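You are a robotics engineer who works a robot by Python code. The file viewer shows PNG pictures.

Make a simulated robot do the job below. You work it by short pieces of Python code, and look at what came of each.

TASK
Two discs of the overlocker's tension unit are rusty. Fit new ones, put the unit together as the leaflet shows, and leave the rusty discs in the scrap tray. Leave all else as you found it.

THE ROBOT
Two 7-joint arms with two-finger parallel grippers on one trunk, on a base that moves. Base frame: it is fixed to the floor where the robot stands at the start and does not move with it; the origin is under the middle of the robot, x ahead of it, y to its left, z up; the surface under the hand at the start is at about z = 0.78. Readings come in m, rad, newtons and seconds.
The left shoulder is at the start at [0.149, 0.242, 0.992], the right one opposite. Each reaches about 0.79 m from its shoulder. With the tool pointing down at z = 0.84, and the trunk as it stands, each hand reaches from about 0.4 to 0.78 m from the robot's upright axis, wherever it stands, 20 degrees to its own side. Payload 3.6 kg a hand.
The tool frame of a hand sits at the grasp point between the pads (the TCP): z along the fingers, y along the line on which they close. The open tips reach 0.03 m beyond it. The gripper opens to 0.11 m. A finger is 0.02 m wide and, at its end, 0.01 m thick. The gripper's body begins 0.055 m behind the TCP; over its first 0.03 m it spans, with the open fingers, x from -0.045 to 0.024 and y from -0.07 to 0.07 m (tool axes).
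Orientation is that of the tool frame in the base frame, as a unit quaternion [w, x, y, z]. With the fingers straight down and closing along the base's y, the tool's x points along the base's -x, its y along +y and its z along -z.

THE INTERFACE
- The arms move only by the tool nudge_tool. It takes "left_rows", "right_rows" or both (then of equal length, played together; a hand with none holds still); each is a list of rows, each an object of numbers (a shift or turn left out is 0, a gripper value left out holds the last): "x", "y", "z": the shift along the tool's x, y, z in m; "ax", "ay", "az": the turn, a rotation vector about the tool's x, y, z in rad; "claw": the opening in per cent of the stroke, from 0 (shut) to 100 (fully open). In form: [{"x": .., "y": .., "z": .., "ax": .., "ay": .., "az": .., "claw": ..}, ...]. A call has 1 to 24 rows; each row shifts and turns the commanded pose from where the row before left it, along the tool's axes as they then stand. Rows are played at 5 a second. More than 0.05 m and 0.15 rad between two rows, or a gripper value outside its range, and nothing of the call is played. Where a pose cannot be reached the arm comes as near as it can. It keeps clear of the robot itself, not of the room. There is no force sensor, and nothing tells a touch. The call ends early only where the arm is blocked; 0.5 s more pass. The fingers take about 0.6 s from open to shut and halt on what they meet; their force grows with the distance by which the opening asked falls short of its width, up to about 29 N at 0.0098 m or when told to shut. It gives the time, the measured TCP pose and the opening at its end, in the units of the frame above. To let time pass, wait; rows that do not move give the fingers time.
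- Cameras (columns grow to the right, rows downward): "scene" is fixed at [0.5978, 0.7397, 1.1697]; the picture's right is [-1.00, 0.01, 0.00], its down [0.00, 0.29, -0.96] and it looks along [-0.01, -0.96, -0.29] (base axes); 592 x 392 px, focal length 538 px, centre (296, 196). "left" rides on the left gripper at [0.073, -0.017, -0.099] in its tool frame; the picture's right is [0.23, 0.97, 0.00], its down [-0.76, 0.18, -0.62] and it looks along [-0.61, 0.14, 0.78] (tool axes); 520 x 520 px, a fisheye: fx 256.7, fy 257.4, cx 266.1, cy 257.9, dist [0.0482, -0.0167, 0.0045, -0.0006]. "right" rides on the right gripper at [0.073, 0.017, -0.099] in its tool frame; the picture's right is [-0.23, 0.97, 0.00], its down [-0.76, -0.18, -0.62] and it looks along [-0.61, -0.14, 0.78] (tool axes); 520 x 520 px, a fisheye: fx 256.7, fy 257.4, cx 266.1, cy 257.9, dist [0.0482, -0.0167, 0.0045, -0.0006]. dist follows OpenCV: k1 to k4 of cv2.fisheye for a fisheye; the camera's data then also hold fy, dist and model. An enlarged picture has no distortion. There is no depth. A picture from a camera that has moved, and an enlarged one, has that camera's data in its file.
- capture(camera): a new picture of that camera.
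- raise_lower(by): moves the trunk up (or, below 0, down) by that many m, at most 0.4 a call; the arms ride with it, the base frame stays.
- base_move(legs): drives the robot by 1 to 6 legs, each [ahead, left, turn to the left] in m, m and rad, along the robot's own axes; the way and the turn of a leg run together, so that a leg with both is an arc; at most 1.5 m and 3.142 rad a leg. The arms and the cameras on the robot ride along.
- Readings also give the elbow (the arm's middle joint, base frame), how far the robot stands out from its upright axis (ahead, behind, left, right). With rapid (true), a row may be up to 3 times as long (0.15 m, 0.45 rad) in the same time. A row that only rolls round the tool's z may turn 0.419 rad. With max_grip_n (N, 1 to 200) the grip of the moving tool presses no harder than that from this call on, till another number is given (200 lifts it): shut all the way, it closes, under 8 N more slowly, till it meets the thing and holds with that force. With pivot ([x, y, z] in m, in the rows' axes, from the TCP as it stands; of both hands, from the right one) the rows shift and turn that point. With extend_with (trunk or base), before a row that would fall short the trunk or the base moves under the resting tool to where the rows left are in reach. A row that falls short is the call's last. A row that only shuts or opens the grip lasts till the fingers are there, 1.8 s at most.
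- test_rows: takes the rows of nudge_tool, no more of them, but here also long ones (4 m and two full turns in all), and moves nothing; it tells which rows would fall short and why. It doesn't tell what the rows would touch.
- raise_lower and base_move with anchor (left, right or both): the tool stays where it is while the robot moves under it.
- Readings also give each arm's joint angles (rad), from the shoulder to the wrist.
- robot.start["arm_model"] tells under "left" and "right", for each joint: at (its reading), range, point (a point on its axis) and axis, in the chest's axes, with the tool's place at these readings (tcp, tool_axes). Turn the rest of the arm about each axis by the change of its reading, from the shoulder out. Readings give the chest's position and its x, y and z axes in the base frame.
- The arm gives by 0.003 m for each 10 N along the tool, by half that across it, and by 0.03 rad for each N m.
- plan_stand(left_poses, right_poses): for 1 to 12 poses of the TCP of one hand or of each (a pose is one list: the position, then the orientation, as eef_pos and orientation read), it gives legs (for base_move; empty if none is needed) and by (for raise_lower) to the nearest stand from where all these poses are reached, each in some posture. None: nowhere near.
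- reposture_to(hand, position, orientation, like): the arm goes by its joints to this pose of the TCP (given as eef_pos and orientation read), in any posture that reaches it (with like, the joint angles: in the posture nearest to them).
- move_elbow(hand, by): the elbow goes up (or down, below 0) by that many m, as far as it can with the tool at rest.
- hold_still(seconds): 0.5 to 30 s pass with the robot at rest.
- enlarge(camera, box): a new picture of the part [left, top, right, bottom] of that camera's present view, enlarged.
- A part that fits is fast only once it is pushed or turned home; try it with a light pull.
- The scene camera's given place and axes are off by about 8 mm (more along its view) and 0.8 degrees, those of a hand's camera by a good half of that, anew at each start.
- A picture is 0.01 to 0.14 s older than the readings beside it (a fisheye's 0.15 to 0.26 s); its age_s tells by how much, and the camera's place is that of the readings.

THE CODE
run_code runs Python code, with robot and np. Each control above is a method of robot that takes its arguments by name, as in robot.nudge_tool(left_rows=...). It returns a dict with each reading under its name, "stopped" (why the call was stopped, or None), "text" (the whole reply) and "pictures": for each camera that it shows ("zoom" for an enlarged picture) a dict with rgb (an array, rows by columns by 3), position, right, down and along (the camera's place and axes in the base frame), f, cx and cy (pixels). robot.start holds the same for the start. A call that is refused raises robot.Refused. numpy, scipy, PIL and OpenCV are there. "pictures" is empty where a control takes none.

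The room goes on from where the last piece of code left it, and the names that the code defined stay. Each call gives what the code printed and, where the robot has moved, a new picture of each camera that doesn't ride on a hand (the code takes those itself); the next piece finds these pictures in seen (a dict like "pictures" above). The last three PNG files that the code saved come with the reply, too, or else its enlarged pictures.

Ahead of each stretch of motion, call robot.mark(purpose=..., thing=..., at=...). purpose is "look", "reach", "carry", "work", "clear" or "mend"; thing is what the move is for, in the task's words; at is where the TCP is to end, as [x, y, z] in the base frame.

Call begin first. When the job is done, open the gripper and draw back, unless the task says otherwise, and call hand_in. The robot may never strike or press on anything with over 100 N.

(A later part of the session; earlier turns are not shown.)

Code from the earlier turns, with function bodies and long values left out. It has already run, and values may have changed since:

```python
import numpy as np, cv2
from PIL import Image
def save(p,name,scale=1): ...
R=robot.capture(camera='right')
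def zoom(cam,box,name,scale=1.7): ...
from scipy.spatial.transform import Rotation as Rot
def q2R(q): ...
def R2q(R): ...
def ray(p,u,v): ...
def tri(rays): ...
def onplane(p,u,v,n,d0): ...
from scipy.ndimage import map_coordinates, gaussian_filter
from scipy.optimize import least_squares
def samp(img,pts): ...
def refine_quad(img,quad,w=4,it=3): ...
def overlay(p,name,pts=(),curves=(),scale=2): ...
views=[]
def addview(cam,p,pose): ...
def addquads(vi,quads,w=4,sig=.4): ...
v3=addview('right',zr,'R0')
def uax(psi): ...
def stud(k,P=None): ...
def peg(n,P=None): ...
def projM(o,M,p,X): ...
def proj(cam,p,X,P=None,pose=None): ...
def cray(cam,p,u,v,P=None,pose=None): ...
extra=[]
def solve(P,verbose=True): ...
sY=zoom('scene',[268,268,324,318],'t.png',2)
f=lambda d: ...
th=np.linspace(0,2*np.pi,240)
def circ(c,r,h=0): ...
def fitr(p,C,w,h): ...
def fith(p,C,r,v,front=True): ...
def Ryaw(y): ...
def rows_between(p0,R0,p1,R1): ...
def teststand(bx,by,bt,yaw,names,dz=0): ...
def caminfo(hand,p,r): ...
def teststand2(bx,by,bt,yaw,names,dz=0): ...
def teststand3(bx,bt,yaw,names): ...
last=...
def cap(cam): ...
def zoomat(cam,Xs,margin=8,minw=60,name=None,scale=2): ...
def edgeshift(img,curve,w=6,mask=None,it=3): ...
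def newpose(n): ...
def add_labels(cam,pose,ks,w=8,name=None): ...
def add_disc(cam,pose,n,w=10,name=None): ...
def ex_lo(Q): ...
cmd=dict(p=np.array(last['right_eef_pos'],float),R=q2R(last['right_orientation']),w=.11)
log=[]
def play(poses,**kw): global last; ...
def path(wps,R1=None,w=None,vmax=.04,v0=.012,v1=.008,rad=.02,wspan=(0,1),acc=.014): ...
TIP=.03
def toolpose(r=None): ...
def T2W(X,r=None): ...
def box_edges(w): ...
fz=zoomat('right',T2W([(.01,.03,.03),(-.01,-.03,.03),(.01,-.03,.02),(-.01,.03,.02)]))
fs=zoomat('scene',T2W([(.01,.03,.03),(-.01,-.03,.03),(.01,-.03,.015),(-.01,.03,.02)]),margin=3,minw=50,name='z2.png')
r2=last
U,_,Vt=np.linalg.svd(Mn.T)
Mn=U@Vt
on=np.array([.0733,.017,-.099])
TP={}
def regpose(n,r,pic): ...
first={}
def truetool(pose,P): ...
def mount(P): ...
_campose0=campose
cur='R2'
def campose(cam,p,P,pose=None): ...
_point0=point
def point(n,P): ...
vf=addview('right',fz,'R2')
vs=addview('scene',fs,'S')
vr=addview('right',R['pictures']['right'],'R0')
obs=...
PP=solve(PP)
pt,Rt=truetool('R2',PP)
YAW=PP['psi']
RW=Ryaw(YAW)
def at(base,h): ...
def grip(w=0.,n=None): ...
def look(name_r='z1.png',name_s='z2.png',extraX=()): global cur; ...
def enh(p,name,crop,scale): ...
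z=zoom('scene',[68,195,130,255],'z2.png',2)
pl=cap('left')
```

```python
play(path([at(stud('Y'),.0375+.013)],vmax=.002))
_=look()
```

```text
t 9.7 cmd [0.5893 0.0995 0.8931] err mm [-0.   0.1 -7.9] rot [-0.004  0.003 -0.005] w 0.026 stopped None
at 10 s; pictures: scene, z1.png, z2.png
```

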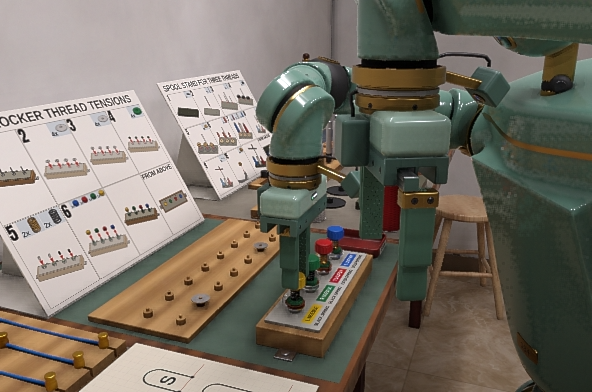

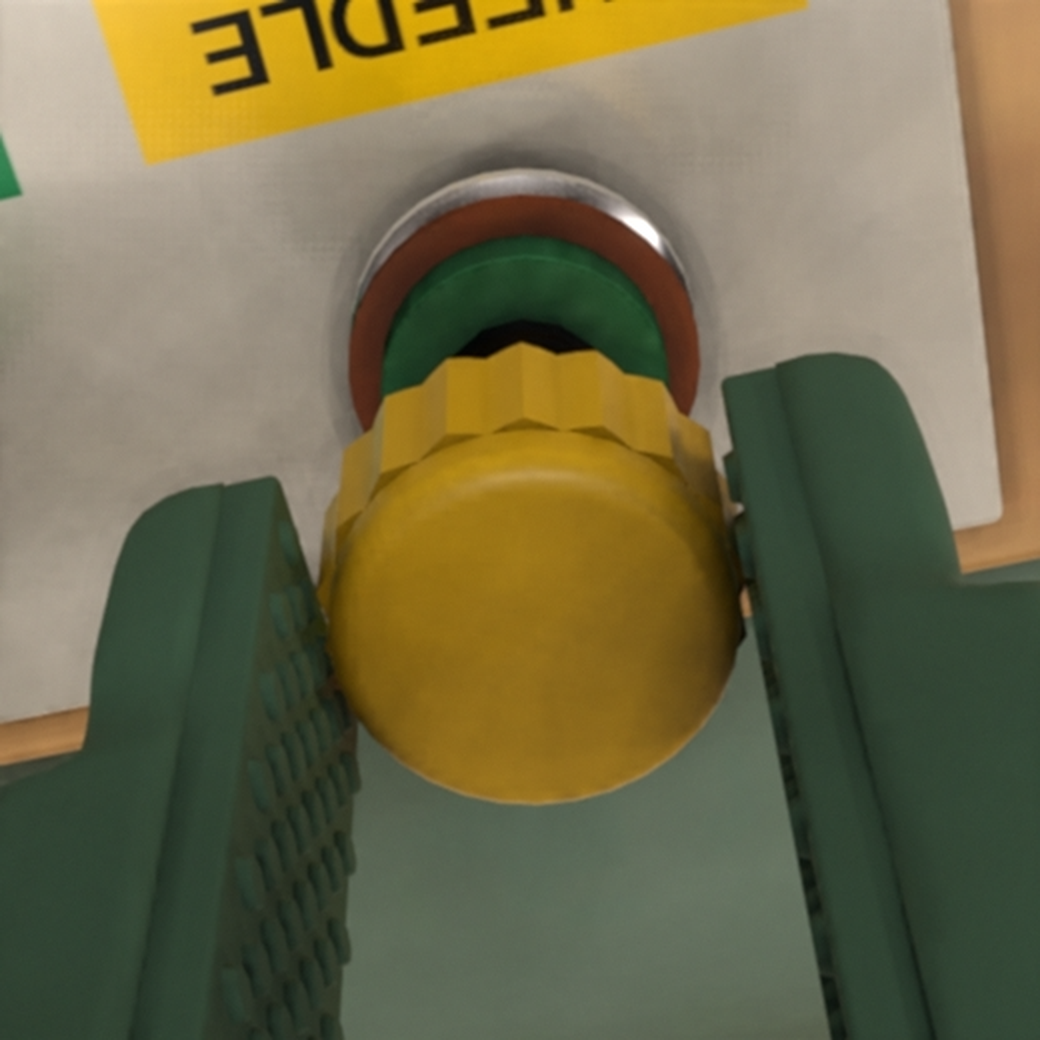

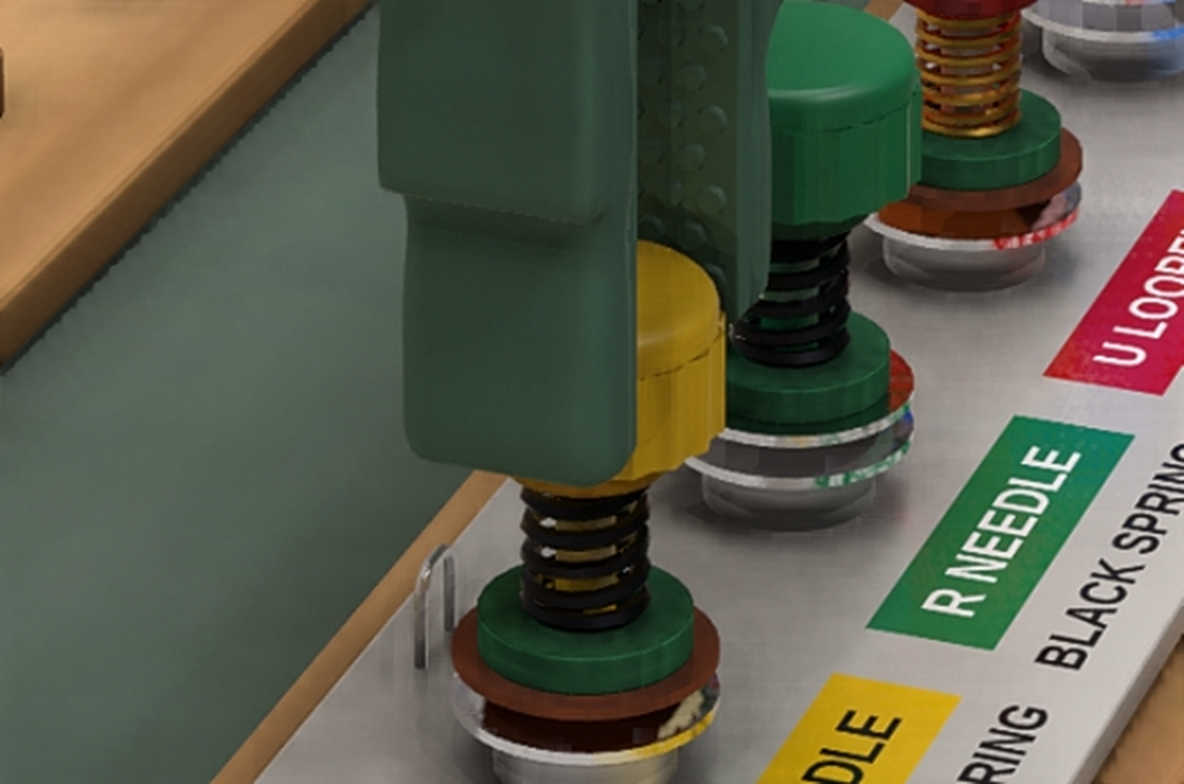

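```python
robot.mark(purpose='work',thing='turn the yellow knob loose',at=list(at(stud('Y'),.044)))
play([(at(stud('Y'),.047),RW,None),(at(stud('Y'),.0445),Ryaw(YAW+.05),None)]+[(at(stud('Y'),.0445),Ryaw(YAW+a),None) for a in (.15,.28,.41,.5)])
_=look()
```

```text
t 11.3 cmd [0.5893 0.0995 0.8871] err mm [-0.1 -0.2 -1.7] rot [-0.002 -0.002  0.001] w 0.0256 stopped None
at 11 s; pictures: scene, z1.png, z2.png
```

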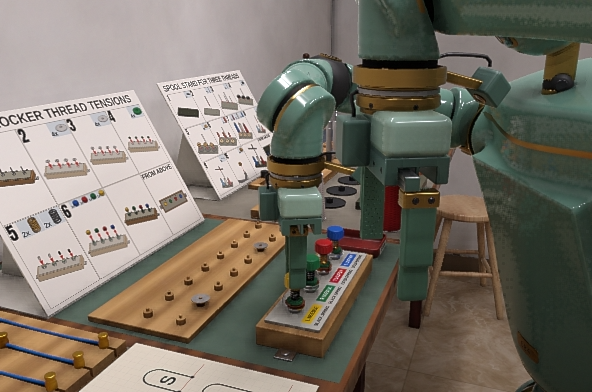

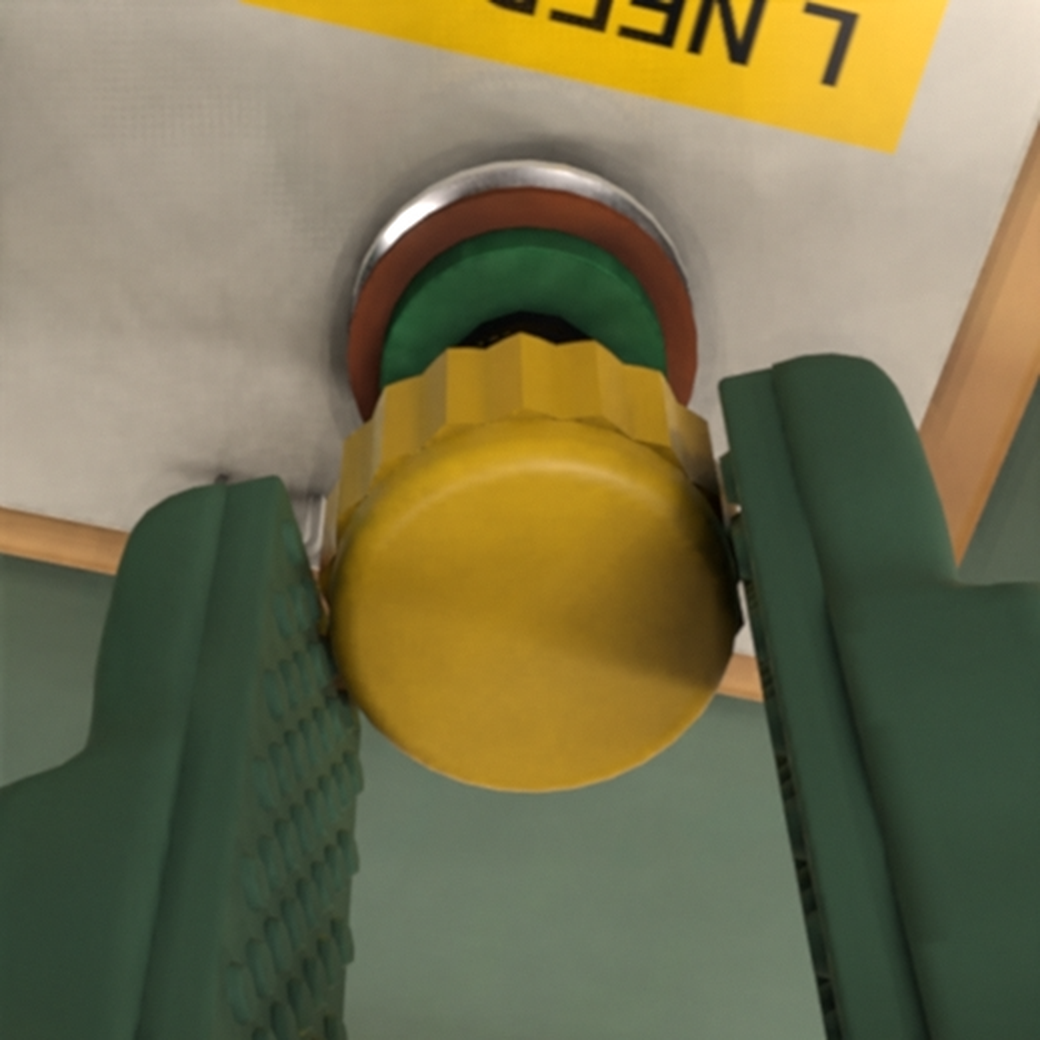

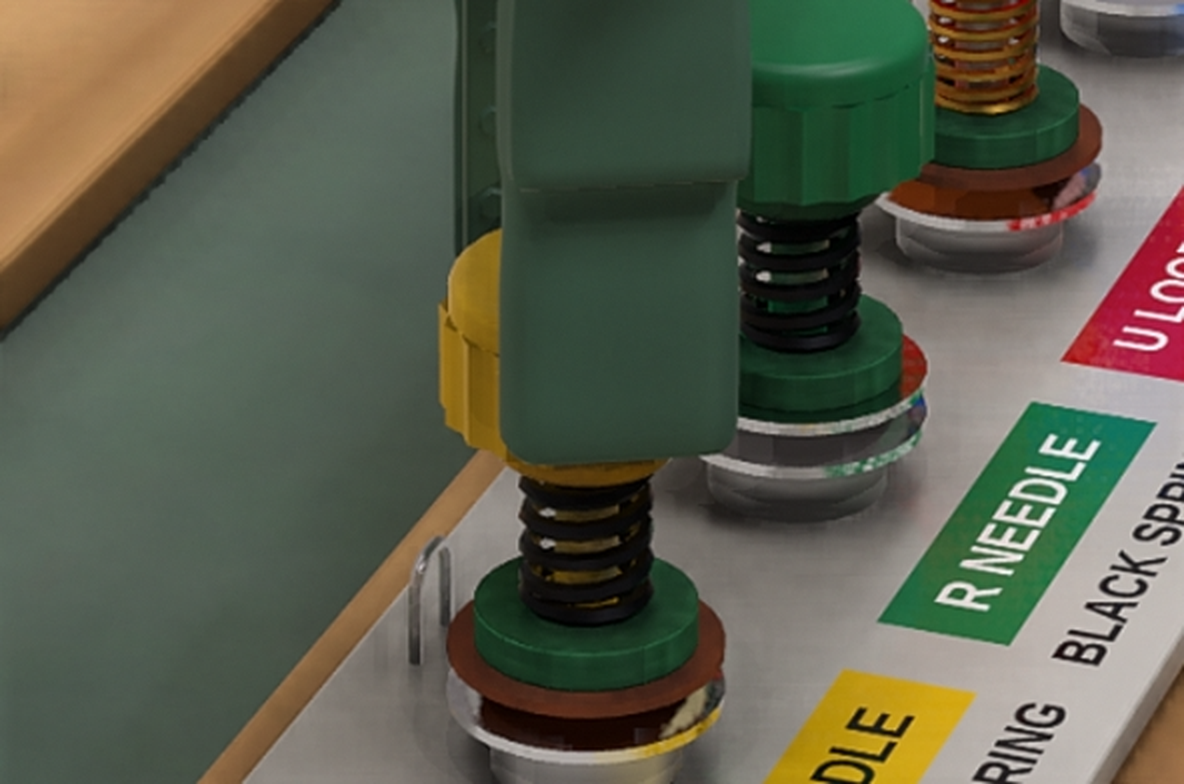

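```python
print(last['text'])
zz=zoom('scene',[268,268,324,318],'t.png',2)
a=np.concatenate([sY['rgb'][20:280,195:385],zz['rgb'][20:280,195:385]],1)
Image.fromarray(a).resize((a.shape[1]*3,a.shape[0]*3),Image.BICUBIC).save('z1.png')
def yel(img,col):
    c=img[:,col].astype(float);return c
for img in (sY['rgb'],zz['rgb']):
    out=[]
    for col in (219,224,229,234,270,280,290,300):
        c=img[:,col-1:col+2].astype(float).mean(1);s=(c[:,0]+c[:,1])/2-c[:,2]
        s=gaussian_filter(s,.7);seg=s[130:185];k=np.argmin(np.gradient(seg));g=np.gradient(seg)
        out.append(round(130+k+.5*(g[k-1]-g[k+1])/(g[k-1]-2*g[k]+g[k+1]),2) if 0<k<len(g)-1 else -1)
    print(out)
print('mm/px',.72/sY['f']*1000/.89)
```

```text
t: 11.3
left_eef_pos: [0.5137, 0.3136, 1.0066]
left_orientation: [-0.001, -0.049, 0.999, -0.001]
left_gripper_width: 0.11
left_joint angles: [2.943, 0.916, -2.142, 1.96, 2.852, -1.998, 1.55]
left_elbow: [0.2955, 0.5004, 1.1642]
right_eef_pos: [0.5892, 0.0993, 0.8854]
right_orientation: [0.001, -0.065, 0.998, -0.001]
right_gripper_width: 0.0256
right_joint angles: [2.218, 0.059, -1.656, 1.478, -1.88, 1.859, -2.361]
right_elbow: [0.5394, -0.1865, 1.0807]
right joints allow a turn about the tool's z of: [5.76, -0.524]
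trunk travel left (down, up): [-0.114, 0.649]
robot x, y, heading: [0.0705, 0.003, 0.1]
stands out: [0.586, 0.312, 0.55, 0.303]
chest position: [0.1979, 0.0123, 1.0016]
chest axes: [[0.9288, 0.0916, -0.3592], [-0.0982, 0.9952, 0.0], [0.3574, 0.0353, 0.9333]]
[np.float64(152.06), np.float64(153.8), np.float64(154.98), np.float64(177.82), np.float64(167.82), np.float64(178.14), np.float64(178.16), np.float64(177.52)]
[np.float64(148.22), np.float64(155.47), np.float64(156.28), np.float64(157.93), np.float64(176.03), np.float64(177.45), np.float64(177.8), np.float64(177.12)]
mm/px 0.1916172254304801
at 11 s; pictures: t.png, z1.png
```

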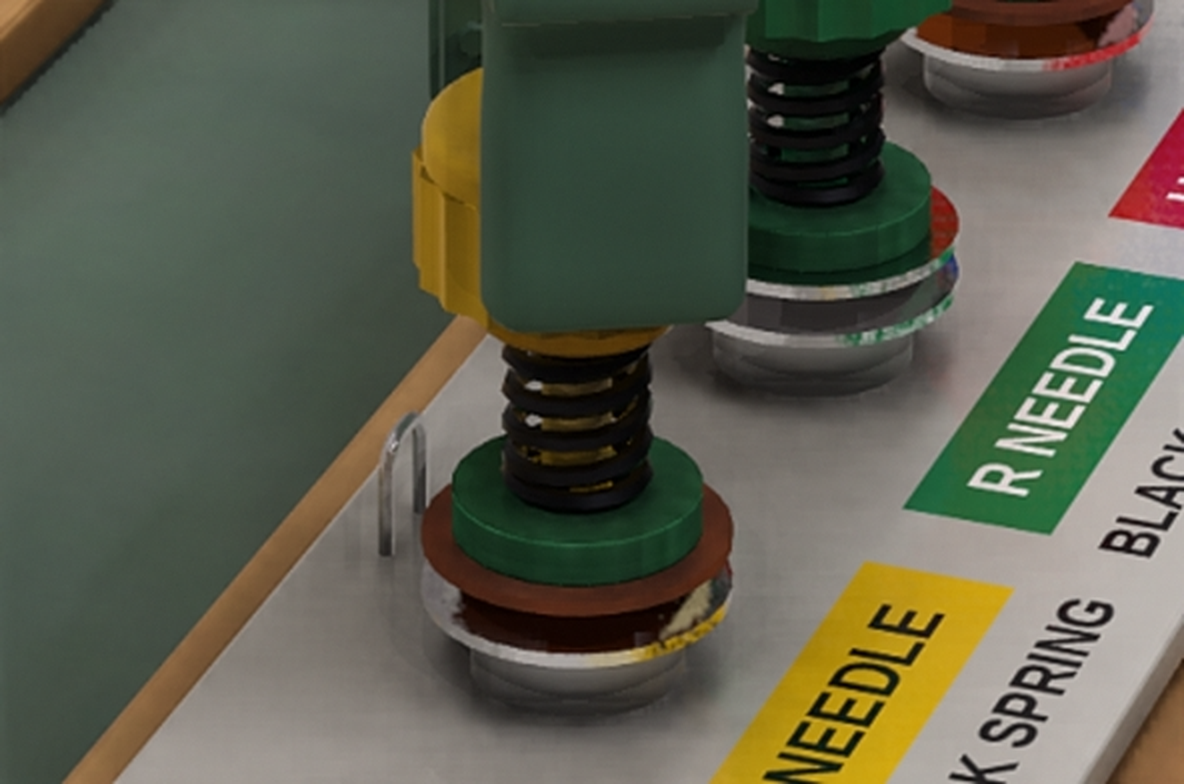

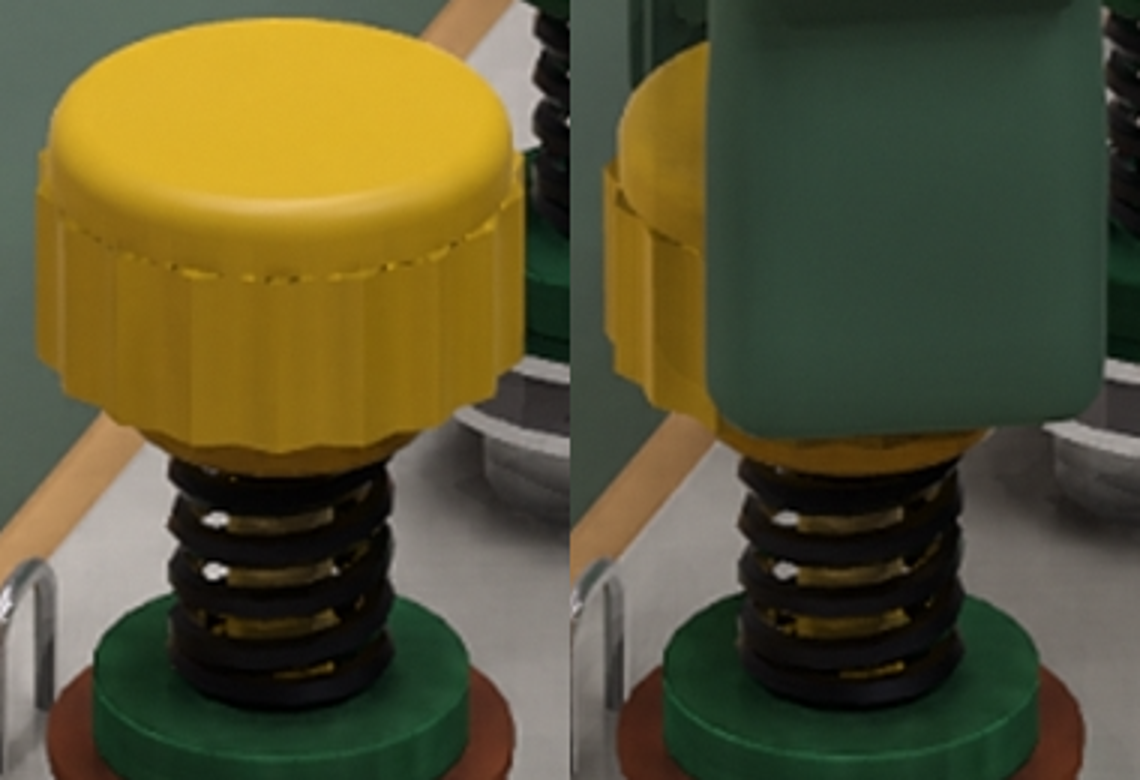

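```python
def turnrows(base,h0,h1,a0,a1,w=None,step=.41):
    n=int(np.ceil(abs(a1-a0)/step))
    fr=np.ones(n)
    if n>3: n+=1;fr=np.r_[.5,np.ones(n-2),.5]
    f=np.cumsum(fr)/fr.sum()
    return [(at(base,h0+(h1-h0)*x),Ryaw(YAW+a0+(a1-a0)*x),w) for x in f]
def hubedge(img,cols=(280,290,300),lo=100,hi=185):
    out=[]
    for col in cols:
        c=img[:,col-1:col+2].astype(float).mean(1);s=gaussian_filter((c[:,0]+c[:,1])/2-c[:,2],.7);g=np.gradient(s[lo:hi]);k=np.argmin(g)
        out.append(round(float(lo+k+.5*(g[k-1]-g[k+1])/(g[k-1]-2*g[k]+g[k+1])),2) if 0<k<len(g)-1 else -1)
    return out
play(turnrows(stud('Y'),.0445,.0445,.5,.95,step=.25))
zz=zoom('scene',[268,268,324,318],'z1.png',2);print(hubedge(zz['rgb']))
p,Rc=cmd['p'],cmd['R'];rows=[]
for X,Rn,w in turnrows(stud('Y'),.0445,.0445,.95,-5.1):
    rows.append(rows_between(p,Rc,X,Rn));p,Rc=X,Rn
print(robot.test_rows(right_rows=rows)['text'])
print([l for l in last['text'].split('\n') if 'allow' in l])
```

```text
t 12.0 cmd [0.5893 0.0995 0.8871] err mm [-0.  -0.4 -1.7] rot [-0.002 -0.001 -0.003] w 0.0256 stopped None
[177.08, 177.27, 176.78]
every row is in reach
["right joints allow a turn about the tool's z of: [6.283, -0.175]"]
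at 12 s; pictures: scene, z1.png
```

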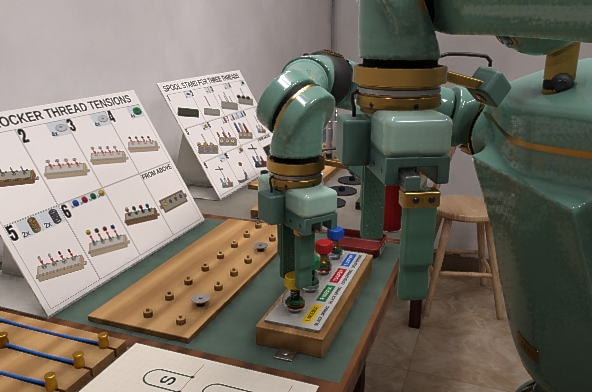

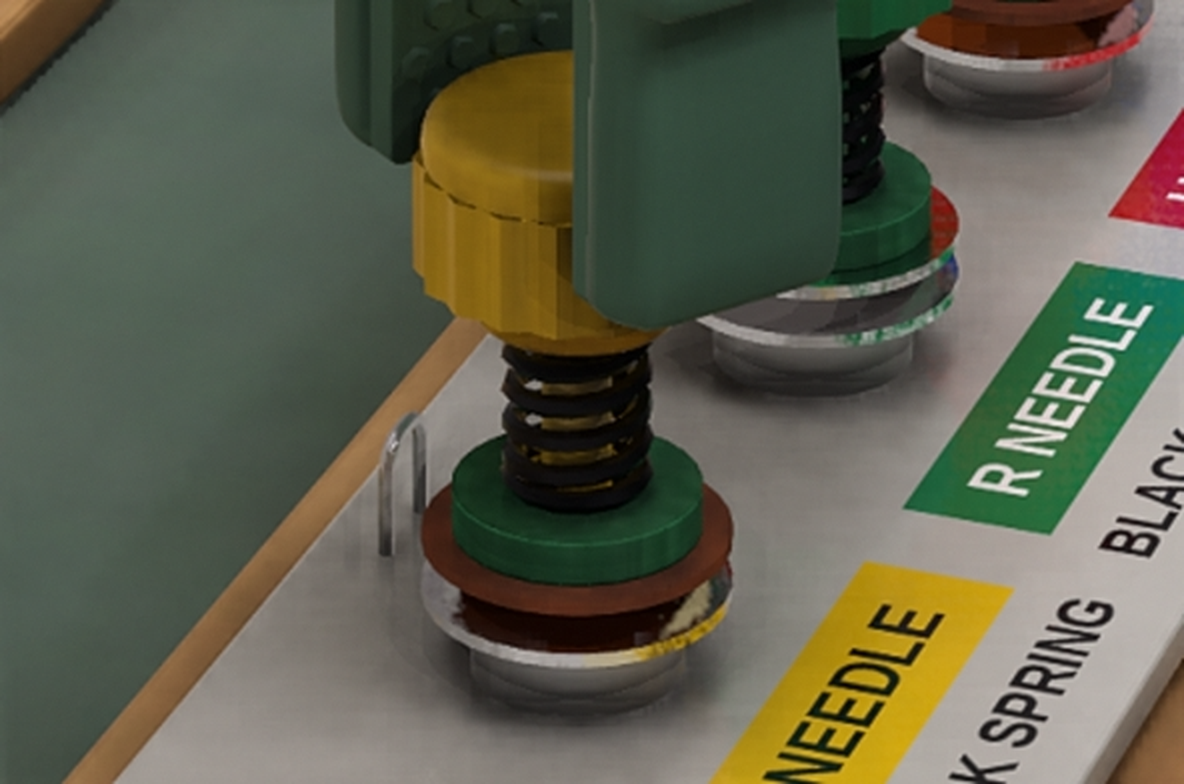

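```python
A1,A0=.95,-4.55
turned=dict(Y=.95,R=0.)
def unscrew_stroke(k,bias=.002):
    h=.038+turned[k]/(2*np.pi)*.001;b=stud(k)
    hn=cmd['p'][2]-b[2]-TIP
    play([(at(b,hn-.001),cmd['R'],.034)]+turnrows(b,hn-.001,h,A1,A0,.034)+[(at(b,h),Ryaw(YAW+A0),0.)])
    z0=last['right_eef_pos'][2]
    play(turnrows(b,h+bias,h+bias+.0009,A0,A1))
    turned[k]+=A1-A0
    print('turns',turned[k]/2/np.pi,'rise mm',1000*(last['right_eef_pos'][2]-z0))
robot.mark(purpose='work',thing='unscrew the yellow knob',at=list(at(stud('Y'),.041)))
unscrew_stroke('Y')
zz=zoom('scene',[268,268,324,318],'z1.png',2);print(hubedge(zz['rgb']))
```

```text
t 16.1 cmd [0.5893 0.0995 0.8808] err mm [ 0.6 -0.   0.8] rot [-0.003 -0.005 -0.009] w 0.0256 stopped None
Traceback (most recent call last):
  File "code29", line 13, in <module>
    unscrew_stroke('Y')
    ~~~~~~~~~~~~~~^^^^^
  File "code29", line 9, in unscrew_stroke
    play(turnrows(b,h+bias,h+bias+.0009,A0,A1))
    ~~~~^^^^^^^^^^^^^^^^^^^^^^^^^^^^^^^^^^^^^^^
  File "code19", line 21, in play
    last=robot.nudge_tool(right_rows=rows,**kw)
Refused: row 1 steps farther than a row can; nothing moved
at 16 s; pictures: scene
```

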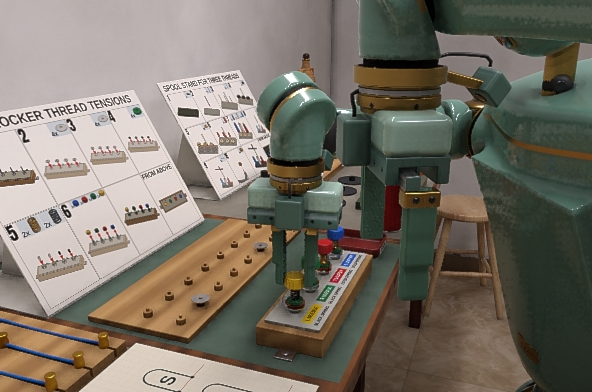

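```python
def unscrew_turn(k,bias=.002):
    b=stud(k);h=cmd['p'][2]-b[2]-TIP;z0=last['right_eef_pos'][2]
    play(turnrows(b,h,h+bias+.0009,A0,A1))
    turned[k]+=A1-A0
    print('turns',turned[k]/2/np.pi,'rise mm',1000*(last['right_eef_pos'][2]-z0))
def wind_back(k):
    h=.038+turned[k]/(2*np.pi)*.001;b=stud(k);hn=cmd['p'][2]-b[2]-TIP
    play([(at(b,(hn+h)/2),cmd['R'],.034)]+turnrows(b,(hn+h)/2,h,A1,A0,.034)+[(at(b,h),Ryaw(YAW+A0),0.)])
unscrew_turn('Y')
zz=zoom('scene',[268,268,324,318],'z1.png',2);print(hubedge(zz['rgb']))
```

```text
t 19.6 cmd [0.5893 0.0995 0.8837] err mm [-0.5 -0.9  0.3] rot [ 0.001 -0.004  0.001] w 0.0256 stopped None
turns 1.026549382942725 rise mm 2.3999999999999577
[172.41, 172.53, 172.07]
at 20 s; pictures: scene, z1.png
```

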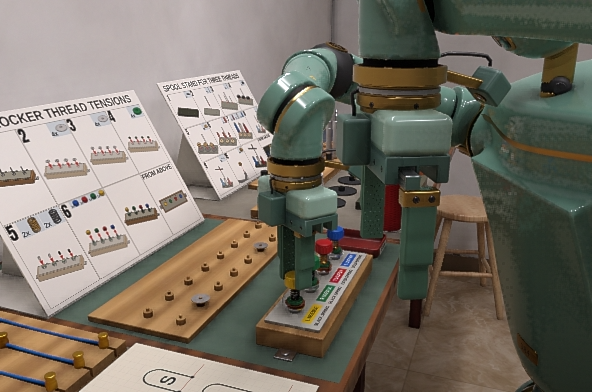

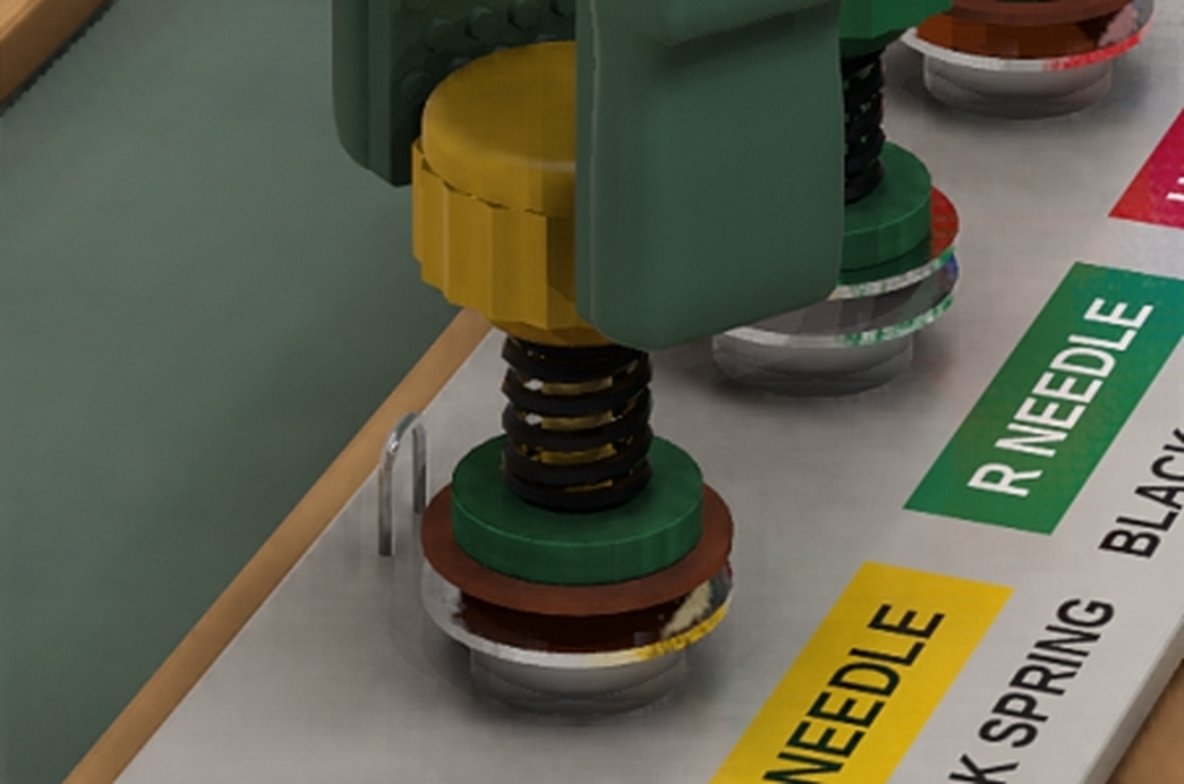

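```python
hub0=np.mean(hubedge(sY['rgb']))
mmpx=1/abs(np.diff(proj('scene',sY,[stud('Y')+[0,.008,.033],stud('Y')+[0,.008,.034]])[:,1])[0]);print(mmpx)
def yellow_rise(name='z1.png'):
    zz=zoom('scene',[268,268,324,318],name,2);e=hubedge(zz['rgb'],cols=(270,275,280));e0=hubedge(sY['rgb'],cols=(280,280,280))
    return (np.mean(e0)-.6-np.median(e))*mmpx
for i in range(3):
    wind_back('Y');unscrew_turn('Y')
    d=yellow_rise();print('knob rise',d,'thread',turned['Y']/2/np.pi)
    if abs(d-turned['Y']/2/np.pi)>.45: break
```

```text
0.18061269950049585
t 23.6 cmd [0.5893 0.0995 0.8816] err mm [ 0.3 -0.7 -0.7] rot [ 0.001 -0.002 -0.004] w 0.0256 stopped None
t 27.1 cmd [0.5893 0.0995 0.8845] err mm [-0.3  0.6 -1.8] rot [ 0.001 -0.004  0.001] w 0.0256 stopped None
turns 1.9019015699481492 rise mm 1.8000000000000238
knob rise 1.9000455987452132 thread 1.9019015699481492
t 31.1 cmd [0.5893 0.0995 0.8825] err mm [-0.1  0.3  0.1] rot [-0.001 -0.006 -0.001] w 0.0255 stopped None
t 34.6 cmd [0.5893 0.0995 0.8854] err mm [ 1.4  0.5 -2.1] rot [ 0.004 -0.005  0.001] w 0.0255 stopped None
turns 2.7772537569535736 rise mm 0.6999999999999229
knob rise 1.9325558846553037 thread 2.7772537569535736
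at 35 s; pictures: scene, z1.png
```

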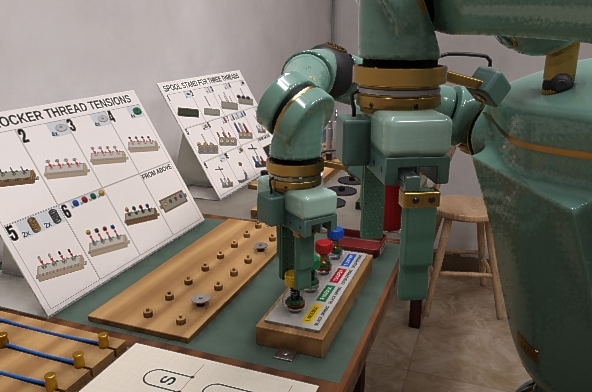

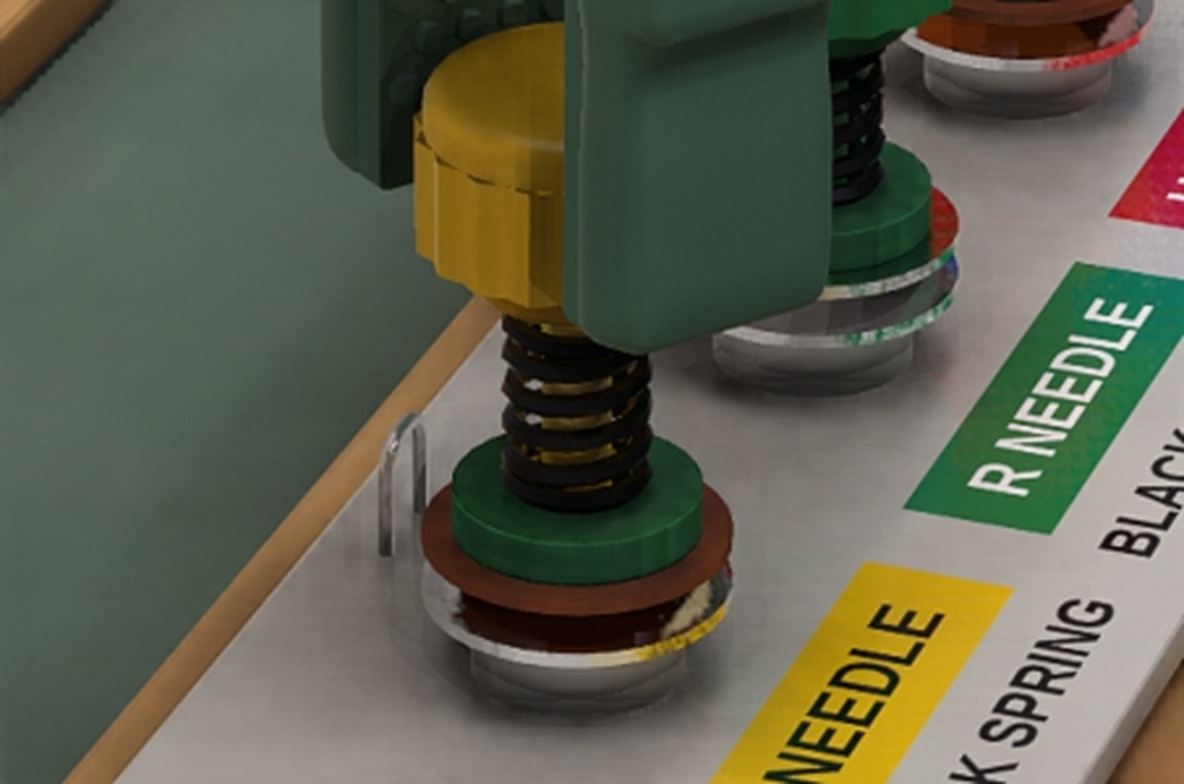

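```python
def top_h(k,name='z1.png',dx=(.002,.003,.004),hmax=.068):
    """height of the knob's far top edge over the plate, from the scene camera"""
    z=zoomat('scene',[stud(k)+[0,0,.0],stud(k)+[0,0,.07]],margin=2,minw=56,name=name)
    return top_h_img(k,z,dx,hmax)
def top_h_img(k,z,dx=(.002,.003,.004),hmax=.068):
    hs=np.arange(.044,hmax,.00005);out=[]
    for d in dx:
        X=stud(k)+np.stack([d+0*hs,-np.sqrt(.0112**2-d*d)+0*hs,hs],-1)
        c=samp(z['rgb'],proj('scene',z,X));s=c[:,0]-c[:,2] if k=='Y' else c[:,0]-c[:,1]
        g=np.gradient(gaussian_filter(s,3));out.append(hs[np.argmin(g)])
    return np.median(out)
cap('scene');top0=dict(Y=top_h_img('Y',sY,hmax=.055),R=top_h('R'));print(top0,top_h('Y')-top0['Y'])
for i in range(3):
    d=1000*(top_h('Y')-top0['Y']);print('knob rise',d,'thread',turned['Y']/2/np.pi)
    if abs(d-turned['Y']/2/np.pi)>.4: break
    wind_back('Y');unscrew_turn('Y')
d=1000*(top_h('Y')-top0['Y']);print('knob rise',d,'thread',turned['Y']/2/np.pi)
```

```text
{'Y': np.float64(0.05075000000000019), 'R': np.float64(0.05075000000000019)} 0.00280000000000008
knob rise 2.80000000000008 thread 2.7772537569535736
t 38.6 cmd [0.5893 0.0995 0.8834] err mm [-0.  -0.6 -1.4] rot [ 0.001 -0.004 -0.009] w 0.0256 stopped None
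t 42.2 cmd [0.5893 0.0995 0.8863] err mm [ 0.2  1.  -2.6] rot [ 0.004 -0.007  0.001] w 0.0256 stopped None
turns 3.652605943958998 rise mm 1.7000000000000348
knob rise 3.6500000000001047 thread 3.652605943958998
t 46.2 cmd [0.5893 0.0995 0.8843] err mm [-0.   0.4 -1.8] rot [-0.001 -0.011 -0.012] w 0.0256 stopped None
t 49.6 cmd [0.5893 0.0995 0.8872] err mm [-0.3 -0.6 -1.4] rot [ 0.003 -0.01   0.003] w 0.0256 stopped None
turns 4.527958130964422 rise mm 3.3000000000000806
knob rise 6.700000000000192 thread 4.527958130964422
knob rise 6.700000000000192 thread 4.527958130964422
at 50 s; pictures: scene, z1.png
```

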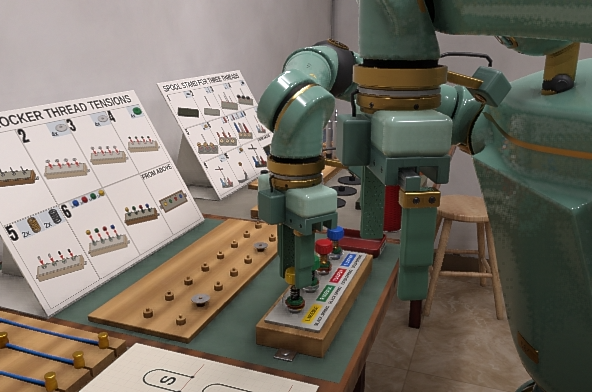

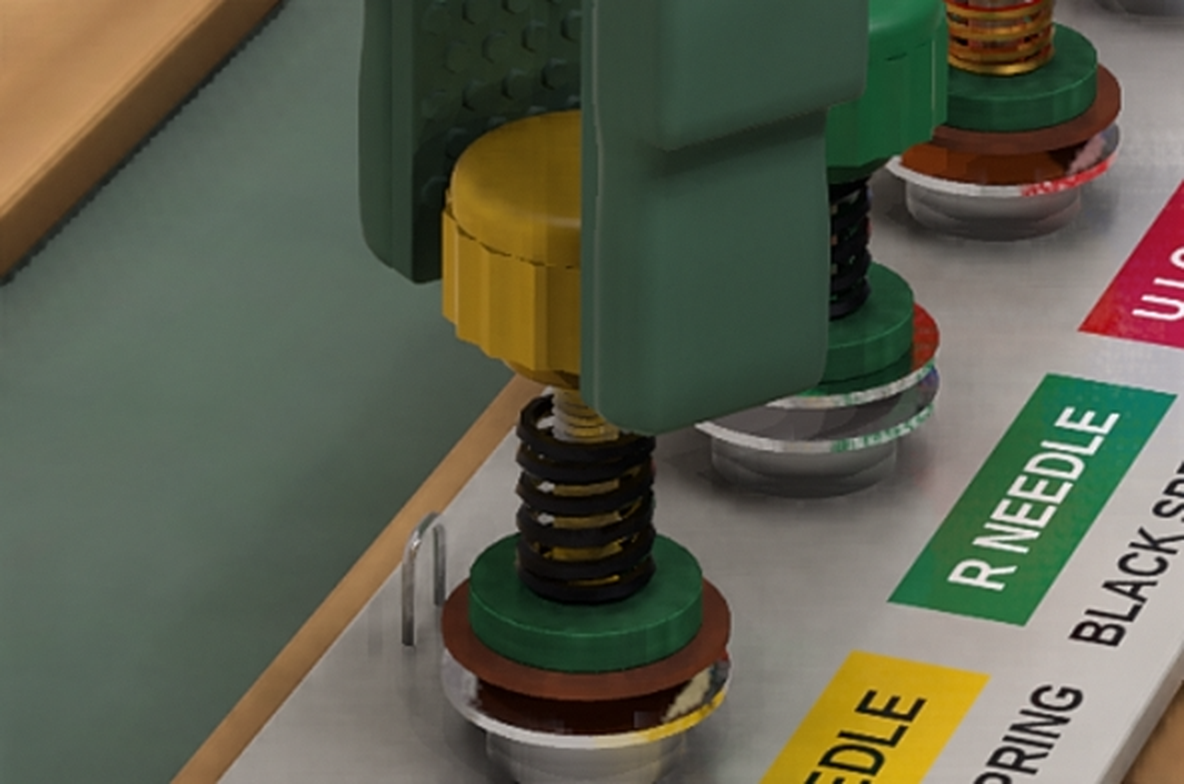

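```python
def rebase():
    """take the measured pose as the commanded one (free air only)"""
    global cur
    pr_=cap('right');cur=f'R{len(TP)}';regpose(cur,last,pr_);cmd['p'],cmd['R']=TP[cur][0].copy(),TP[cur][1].copy()
def test(poses):
    p,Rc=cmd['p'],cmd['R'];rows=[]
    for X,Rn in poses: rows.append(rows_between(p,Rc,X,Rn));p,Rc=X,Rn
    return robot.test_rows(right_rows=rows)['text'][:250]
rebase();print(cmd['p'])
knob_off=dict(Y=cmd['p'][2]-TIP-stud('Y')[2]-(.033+.0067));print(knob_off)   # hub bottom under the tips
for n in ('b5','b4','a6','b6'): print(n,test([(at(stud('Y'),.075),cmd['R']),(at(peg(n),.06),RW),(at(peg(n),0),RW)]))
SH=-.0032;PIN=.0026
park=dict(knobY='b5',springY='a6',feltY='a5',knobR='b3',springR='a4',feltR='a2')
b=peg(park['knobY']);hov=PIN+.004+knob_off['Y']
robot.mark(purpose='carry',thing='yellow knob to a peg',at=list(at(b,SH+knob_off['Y'])))
up=at(stud('Y'),.060)
P1=path([up],Ryaw(YAW+A1),v0=.004,acc=.004,v1=.02)
sv=dict(cmd);cmd['p'],cmd['R']=P1[-1][0],P1[-1][1]
P2=path([at(stud('Y'),.078),at(b,.06),at(b,hov)],RW,v0=.014,v1=.006,rad=.04)
cmd.update(sv)
play(P1+P2)
zr_,zs_=look(extraX=[b])
```

```text
[0.5889 0.0991 0.8856]
{'Y': np.float64(0.0033277302570850625)}
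b5 every row is in reach
b4 every row is in reach
a6 every row is in reach
b6 every row is in reach
t 52.7 cmd [ 0.7333 -0.0732  0.8412] err mm [-2.1  1.9  2. ] rot [-0.002  0.009 -0.007] w 0.0256 stopped None
at 53 s; pictures: scene, z1.png, z2.png
```

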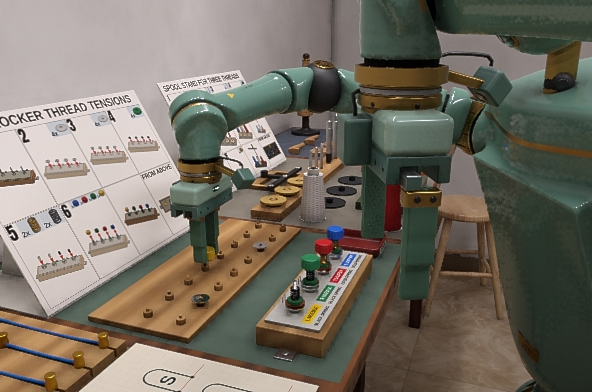

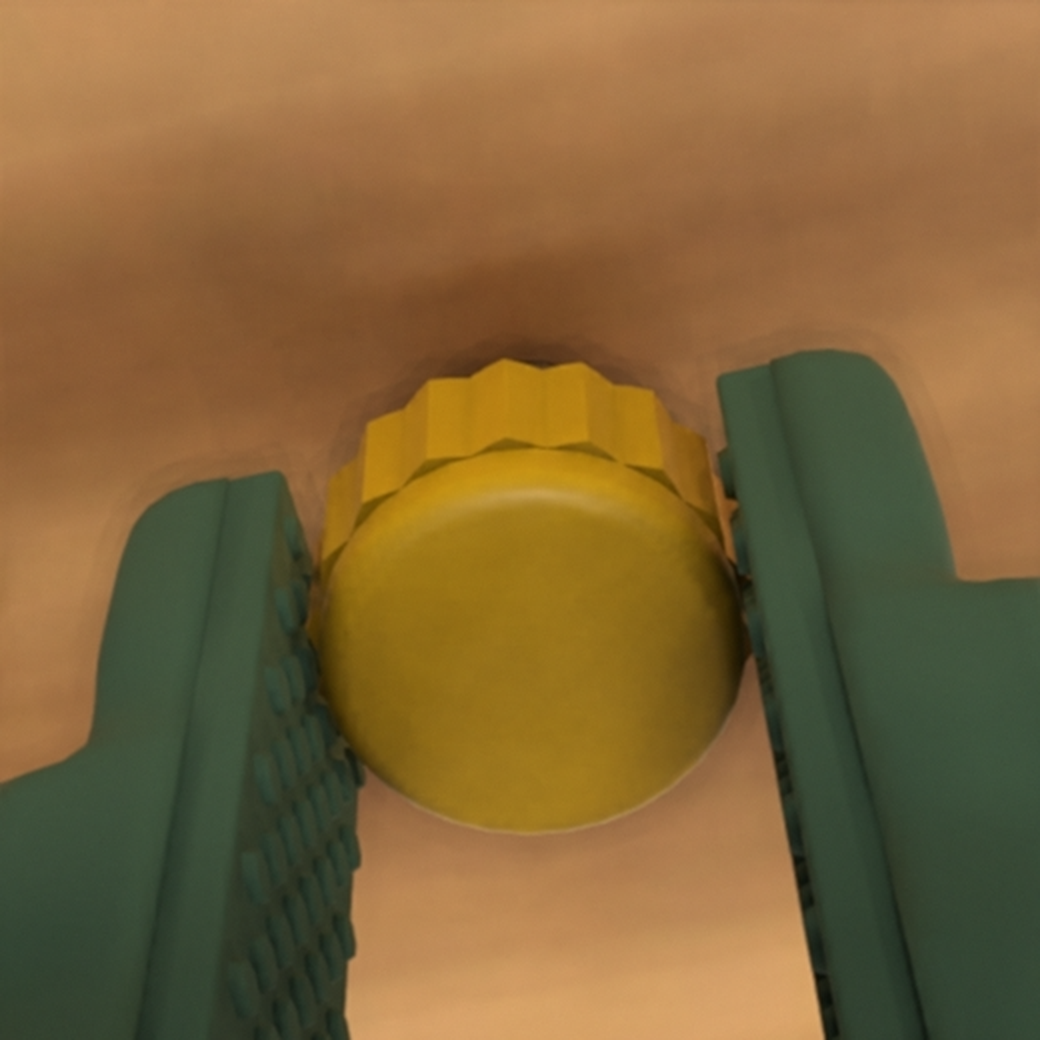

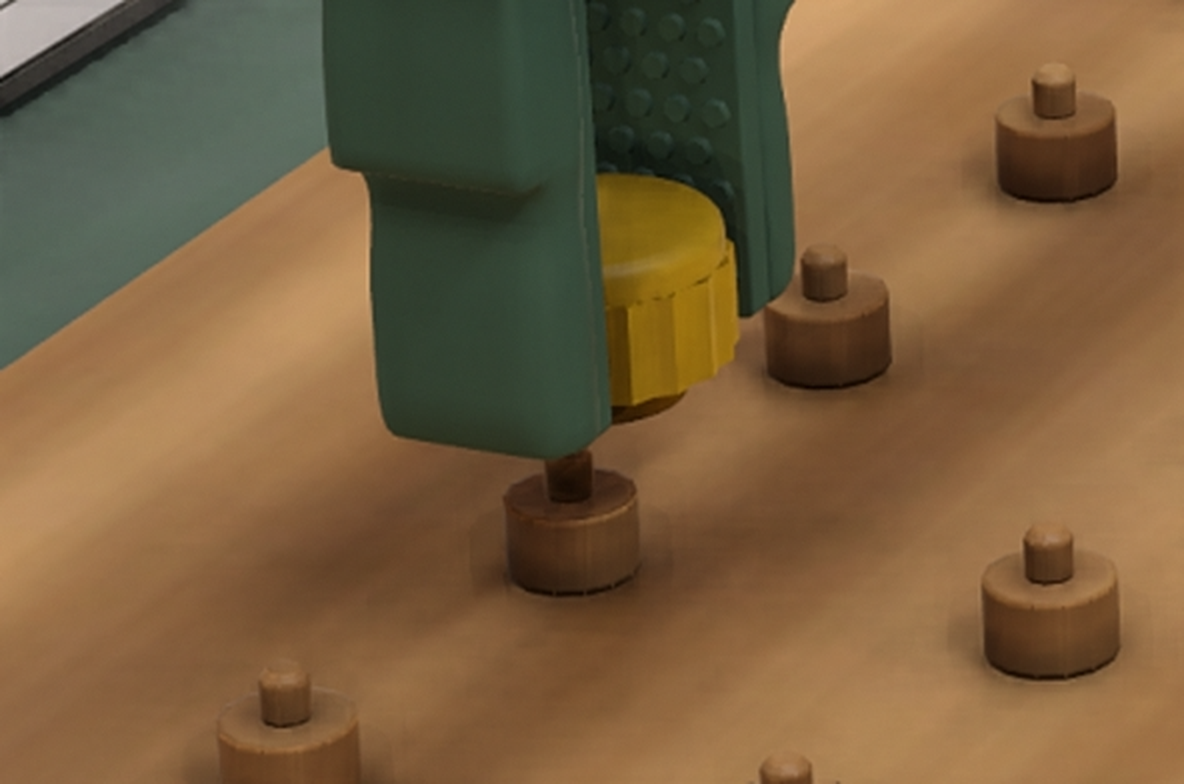

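```python
def H(p,R_):
    T=np.eye(4);T[:3,:3]=R_;T[:3,3]=p;return T
n=len(log)
B1=H(*truetool('R2',PP))@np.linalg.inv(H(log[0][0],log[0][1]))
prev=f'R{len(TP)-2}'
B2=H(TP[prev][0],TP[prev][1])@np.linalg.inv(H(log[n-2][0],log[n-2][1]))
def applyG(G,idx):
    for i in idx:
        T=G@H(log[i][0],log[i][1]);log[i]=(T[:3,3],T[:3,:3],log[i][2])
applyG(B1,[0]);applyG(B2,range(n-1))
free=[0,1,n-2,n-1]
def recal(show=False):
    c=np.array([.6,0,.86])
    def G_(x):
        Rg=Rot.from_rotvec(x[:3]).as_matrix();return H(c-Rg@c+x[3:],Rg)
    def errs(G,idx):
        out=[]
        for i in idx:
            T=G@H(log[i][0],log[i][1]);p,Rt=toolpose(log[i][2]);out.append(np.r_[p-T[:3,3],Rot.from_matrix(Rt@T[:3,:3].T).as_rotvec()])
        return np.array(out)
    s=least_squares(lambda x:(errs(G_(x),free)/([.0007]*3+[.005]*3)).ravel(),np.zeros(6),x_scale=.001)
    G=G_(s.x);applyG(G,range(len(log)));T=G@H(cmd['p'],cmd['R']);cmd['p'],cmd['R']=T[:3,3],T[:3,:3]
    print('recal',np.round(s.x*1000,1))
    if show: print(np.round(errs(np.eye(4),range(len(log)) if show==2 else free)*1000,1))
recal(2)
def fitcircle_tool(z,r,zt,arcs,w=12,x0=(0,0),name=None):
    """centre (x,y) in the tool frame of a circle of radius r at tool z=zt; arcs in degrees from tool +x"""
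    o,M=mount(PP);a=np.degrees(th);m=np.zeros(len(th),bool)
    for lo,hi in arcs: m|=((a-lo)%360)<=(hi-lo)
    c=np.array([x0[0],x0[1],zt])
    for ww in (w,4):
        cv=projM(o,M,z,circ(c,r));sh,gr,e=edgeshift(z['rgb'],cv,ww,m)
        J=np.stack([(projM(o,M,z,c+d)-projM(o,M,z,c))/1e-4 for d in ([1e-4,0,0],[0,1e-4,0])],1)
        c[:2]+=np.linalg.solve(J,sh)
    if name: overlay(z,name,curves=[projM(o,M,z,circ(c,r))[m]])
    return c,round(gr/np.linalg.norm(J[:,1])*1000,2),round(e,2)
zt=TIP+knob_off['Y']-.016
print(fitcircle_tool(zr_,.0126,zt,[(120,240)],name='z1.png'))
pt,Rt=truetool(cur,PP)
overlay(zs_,'z2.png',curves=[proj('scene',zs_,pt+c@Rt.T) for c in box_edges(.0256)]+[proj('scene',zs_,circ(b,.0065,h)) for h in (SH,-.011)]+[proj('scene',zs_,pt+circ([0,0,TIP+knob_off['Y']],r_,-h)@Rt.T) for r_,h in [(.0082,0),(.0133,.004),(.0112,.0178)]])
```

```text
recal [-3.2  5.1 -3.3 -0.3  0.5  1.8]
[[  0.3  -0.4   0.6  -0.3   3.1   0.7]
 [  1.1  -0.7   0.   -2.2   0.7  -2.2]
 [  1.1  -0.5   0.1  -2.2   0.7  -2.2]
 [  1.3  -0.5  -7.9  -5.4   5.4  -4.6]
 [  0.3  -0.2  -7.9  -3.1   7.   -4.6]
 [  0.2  -0.5  -1.7  -1.4   2.1   1.9]
 [  0.3  -0.7  -1.7  -1.5   3.7  -2.4]
 [  0.8  -0.3   0.9  -2.9  -1.1  -8.8]
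 [ -0.2  -1.2   0.4   1.6   0.4   2. ]
 [  0.5  -1.   -0.7   1.7   2.7  -3.2]
 [ -0.    0.3  -1.8   1.6   0.4   2. ]
 [  0.1   0.    0.1  -0.1  -1.4  -0.4]
 [  1.7   0.2  -2.1   4.1  -0.9   2. ]
 [  0.3  -0.9  -1.3   1.4  -0.1  -8.8]
 [  0.5   0.7  -2.5   4.6  -2.8   2. ]
 [  0.3   0.1  -1.7  -0.7  -7.  -11.6]
 [ -0.   -0.9  -1.3   3.3  -5.3   3.9]
 [ -1.4   1.9   0.7   0.8   3.5  -3.8]]
(array([ 0.0003, -0.0001,  0.0173]), np.float64(-0.18), np.float64(0.24))
at 53 s; pictures: z1.png, z2.png
```

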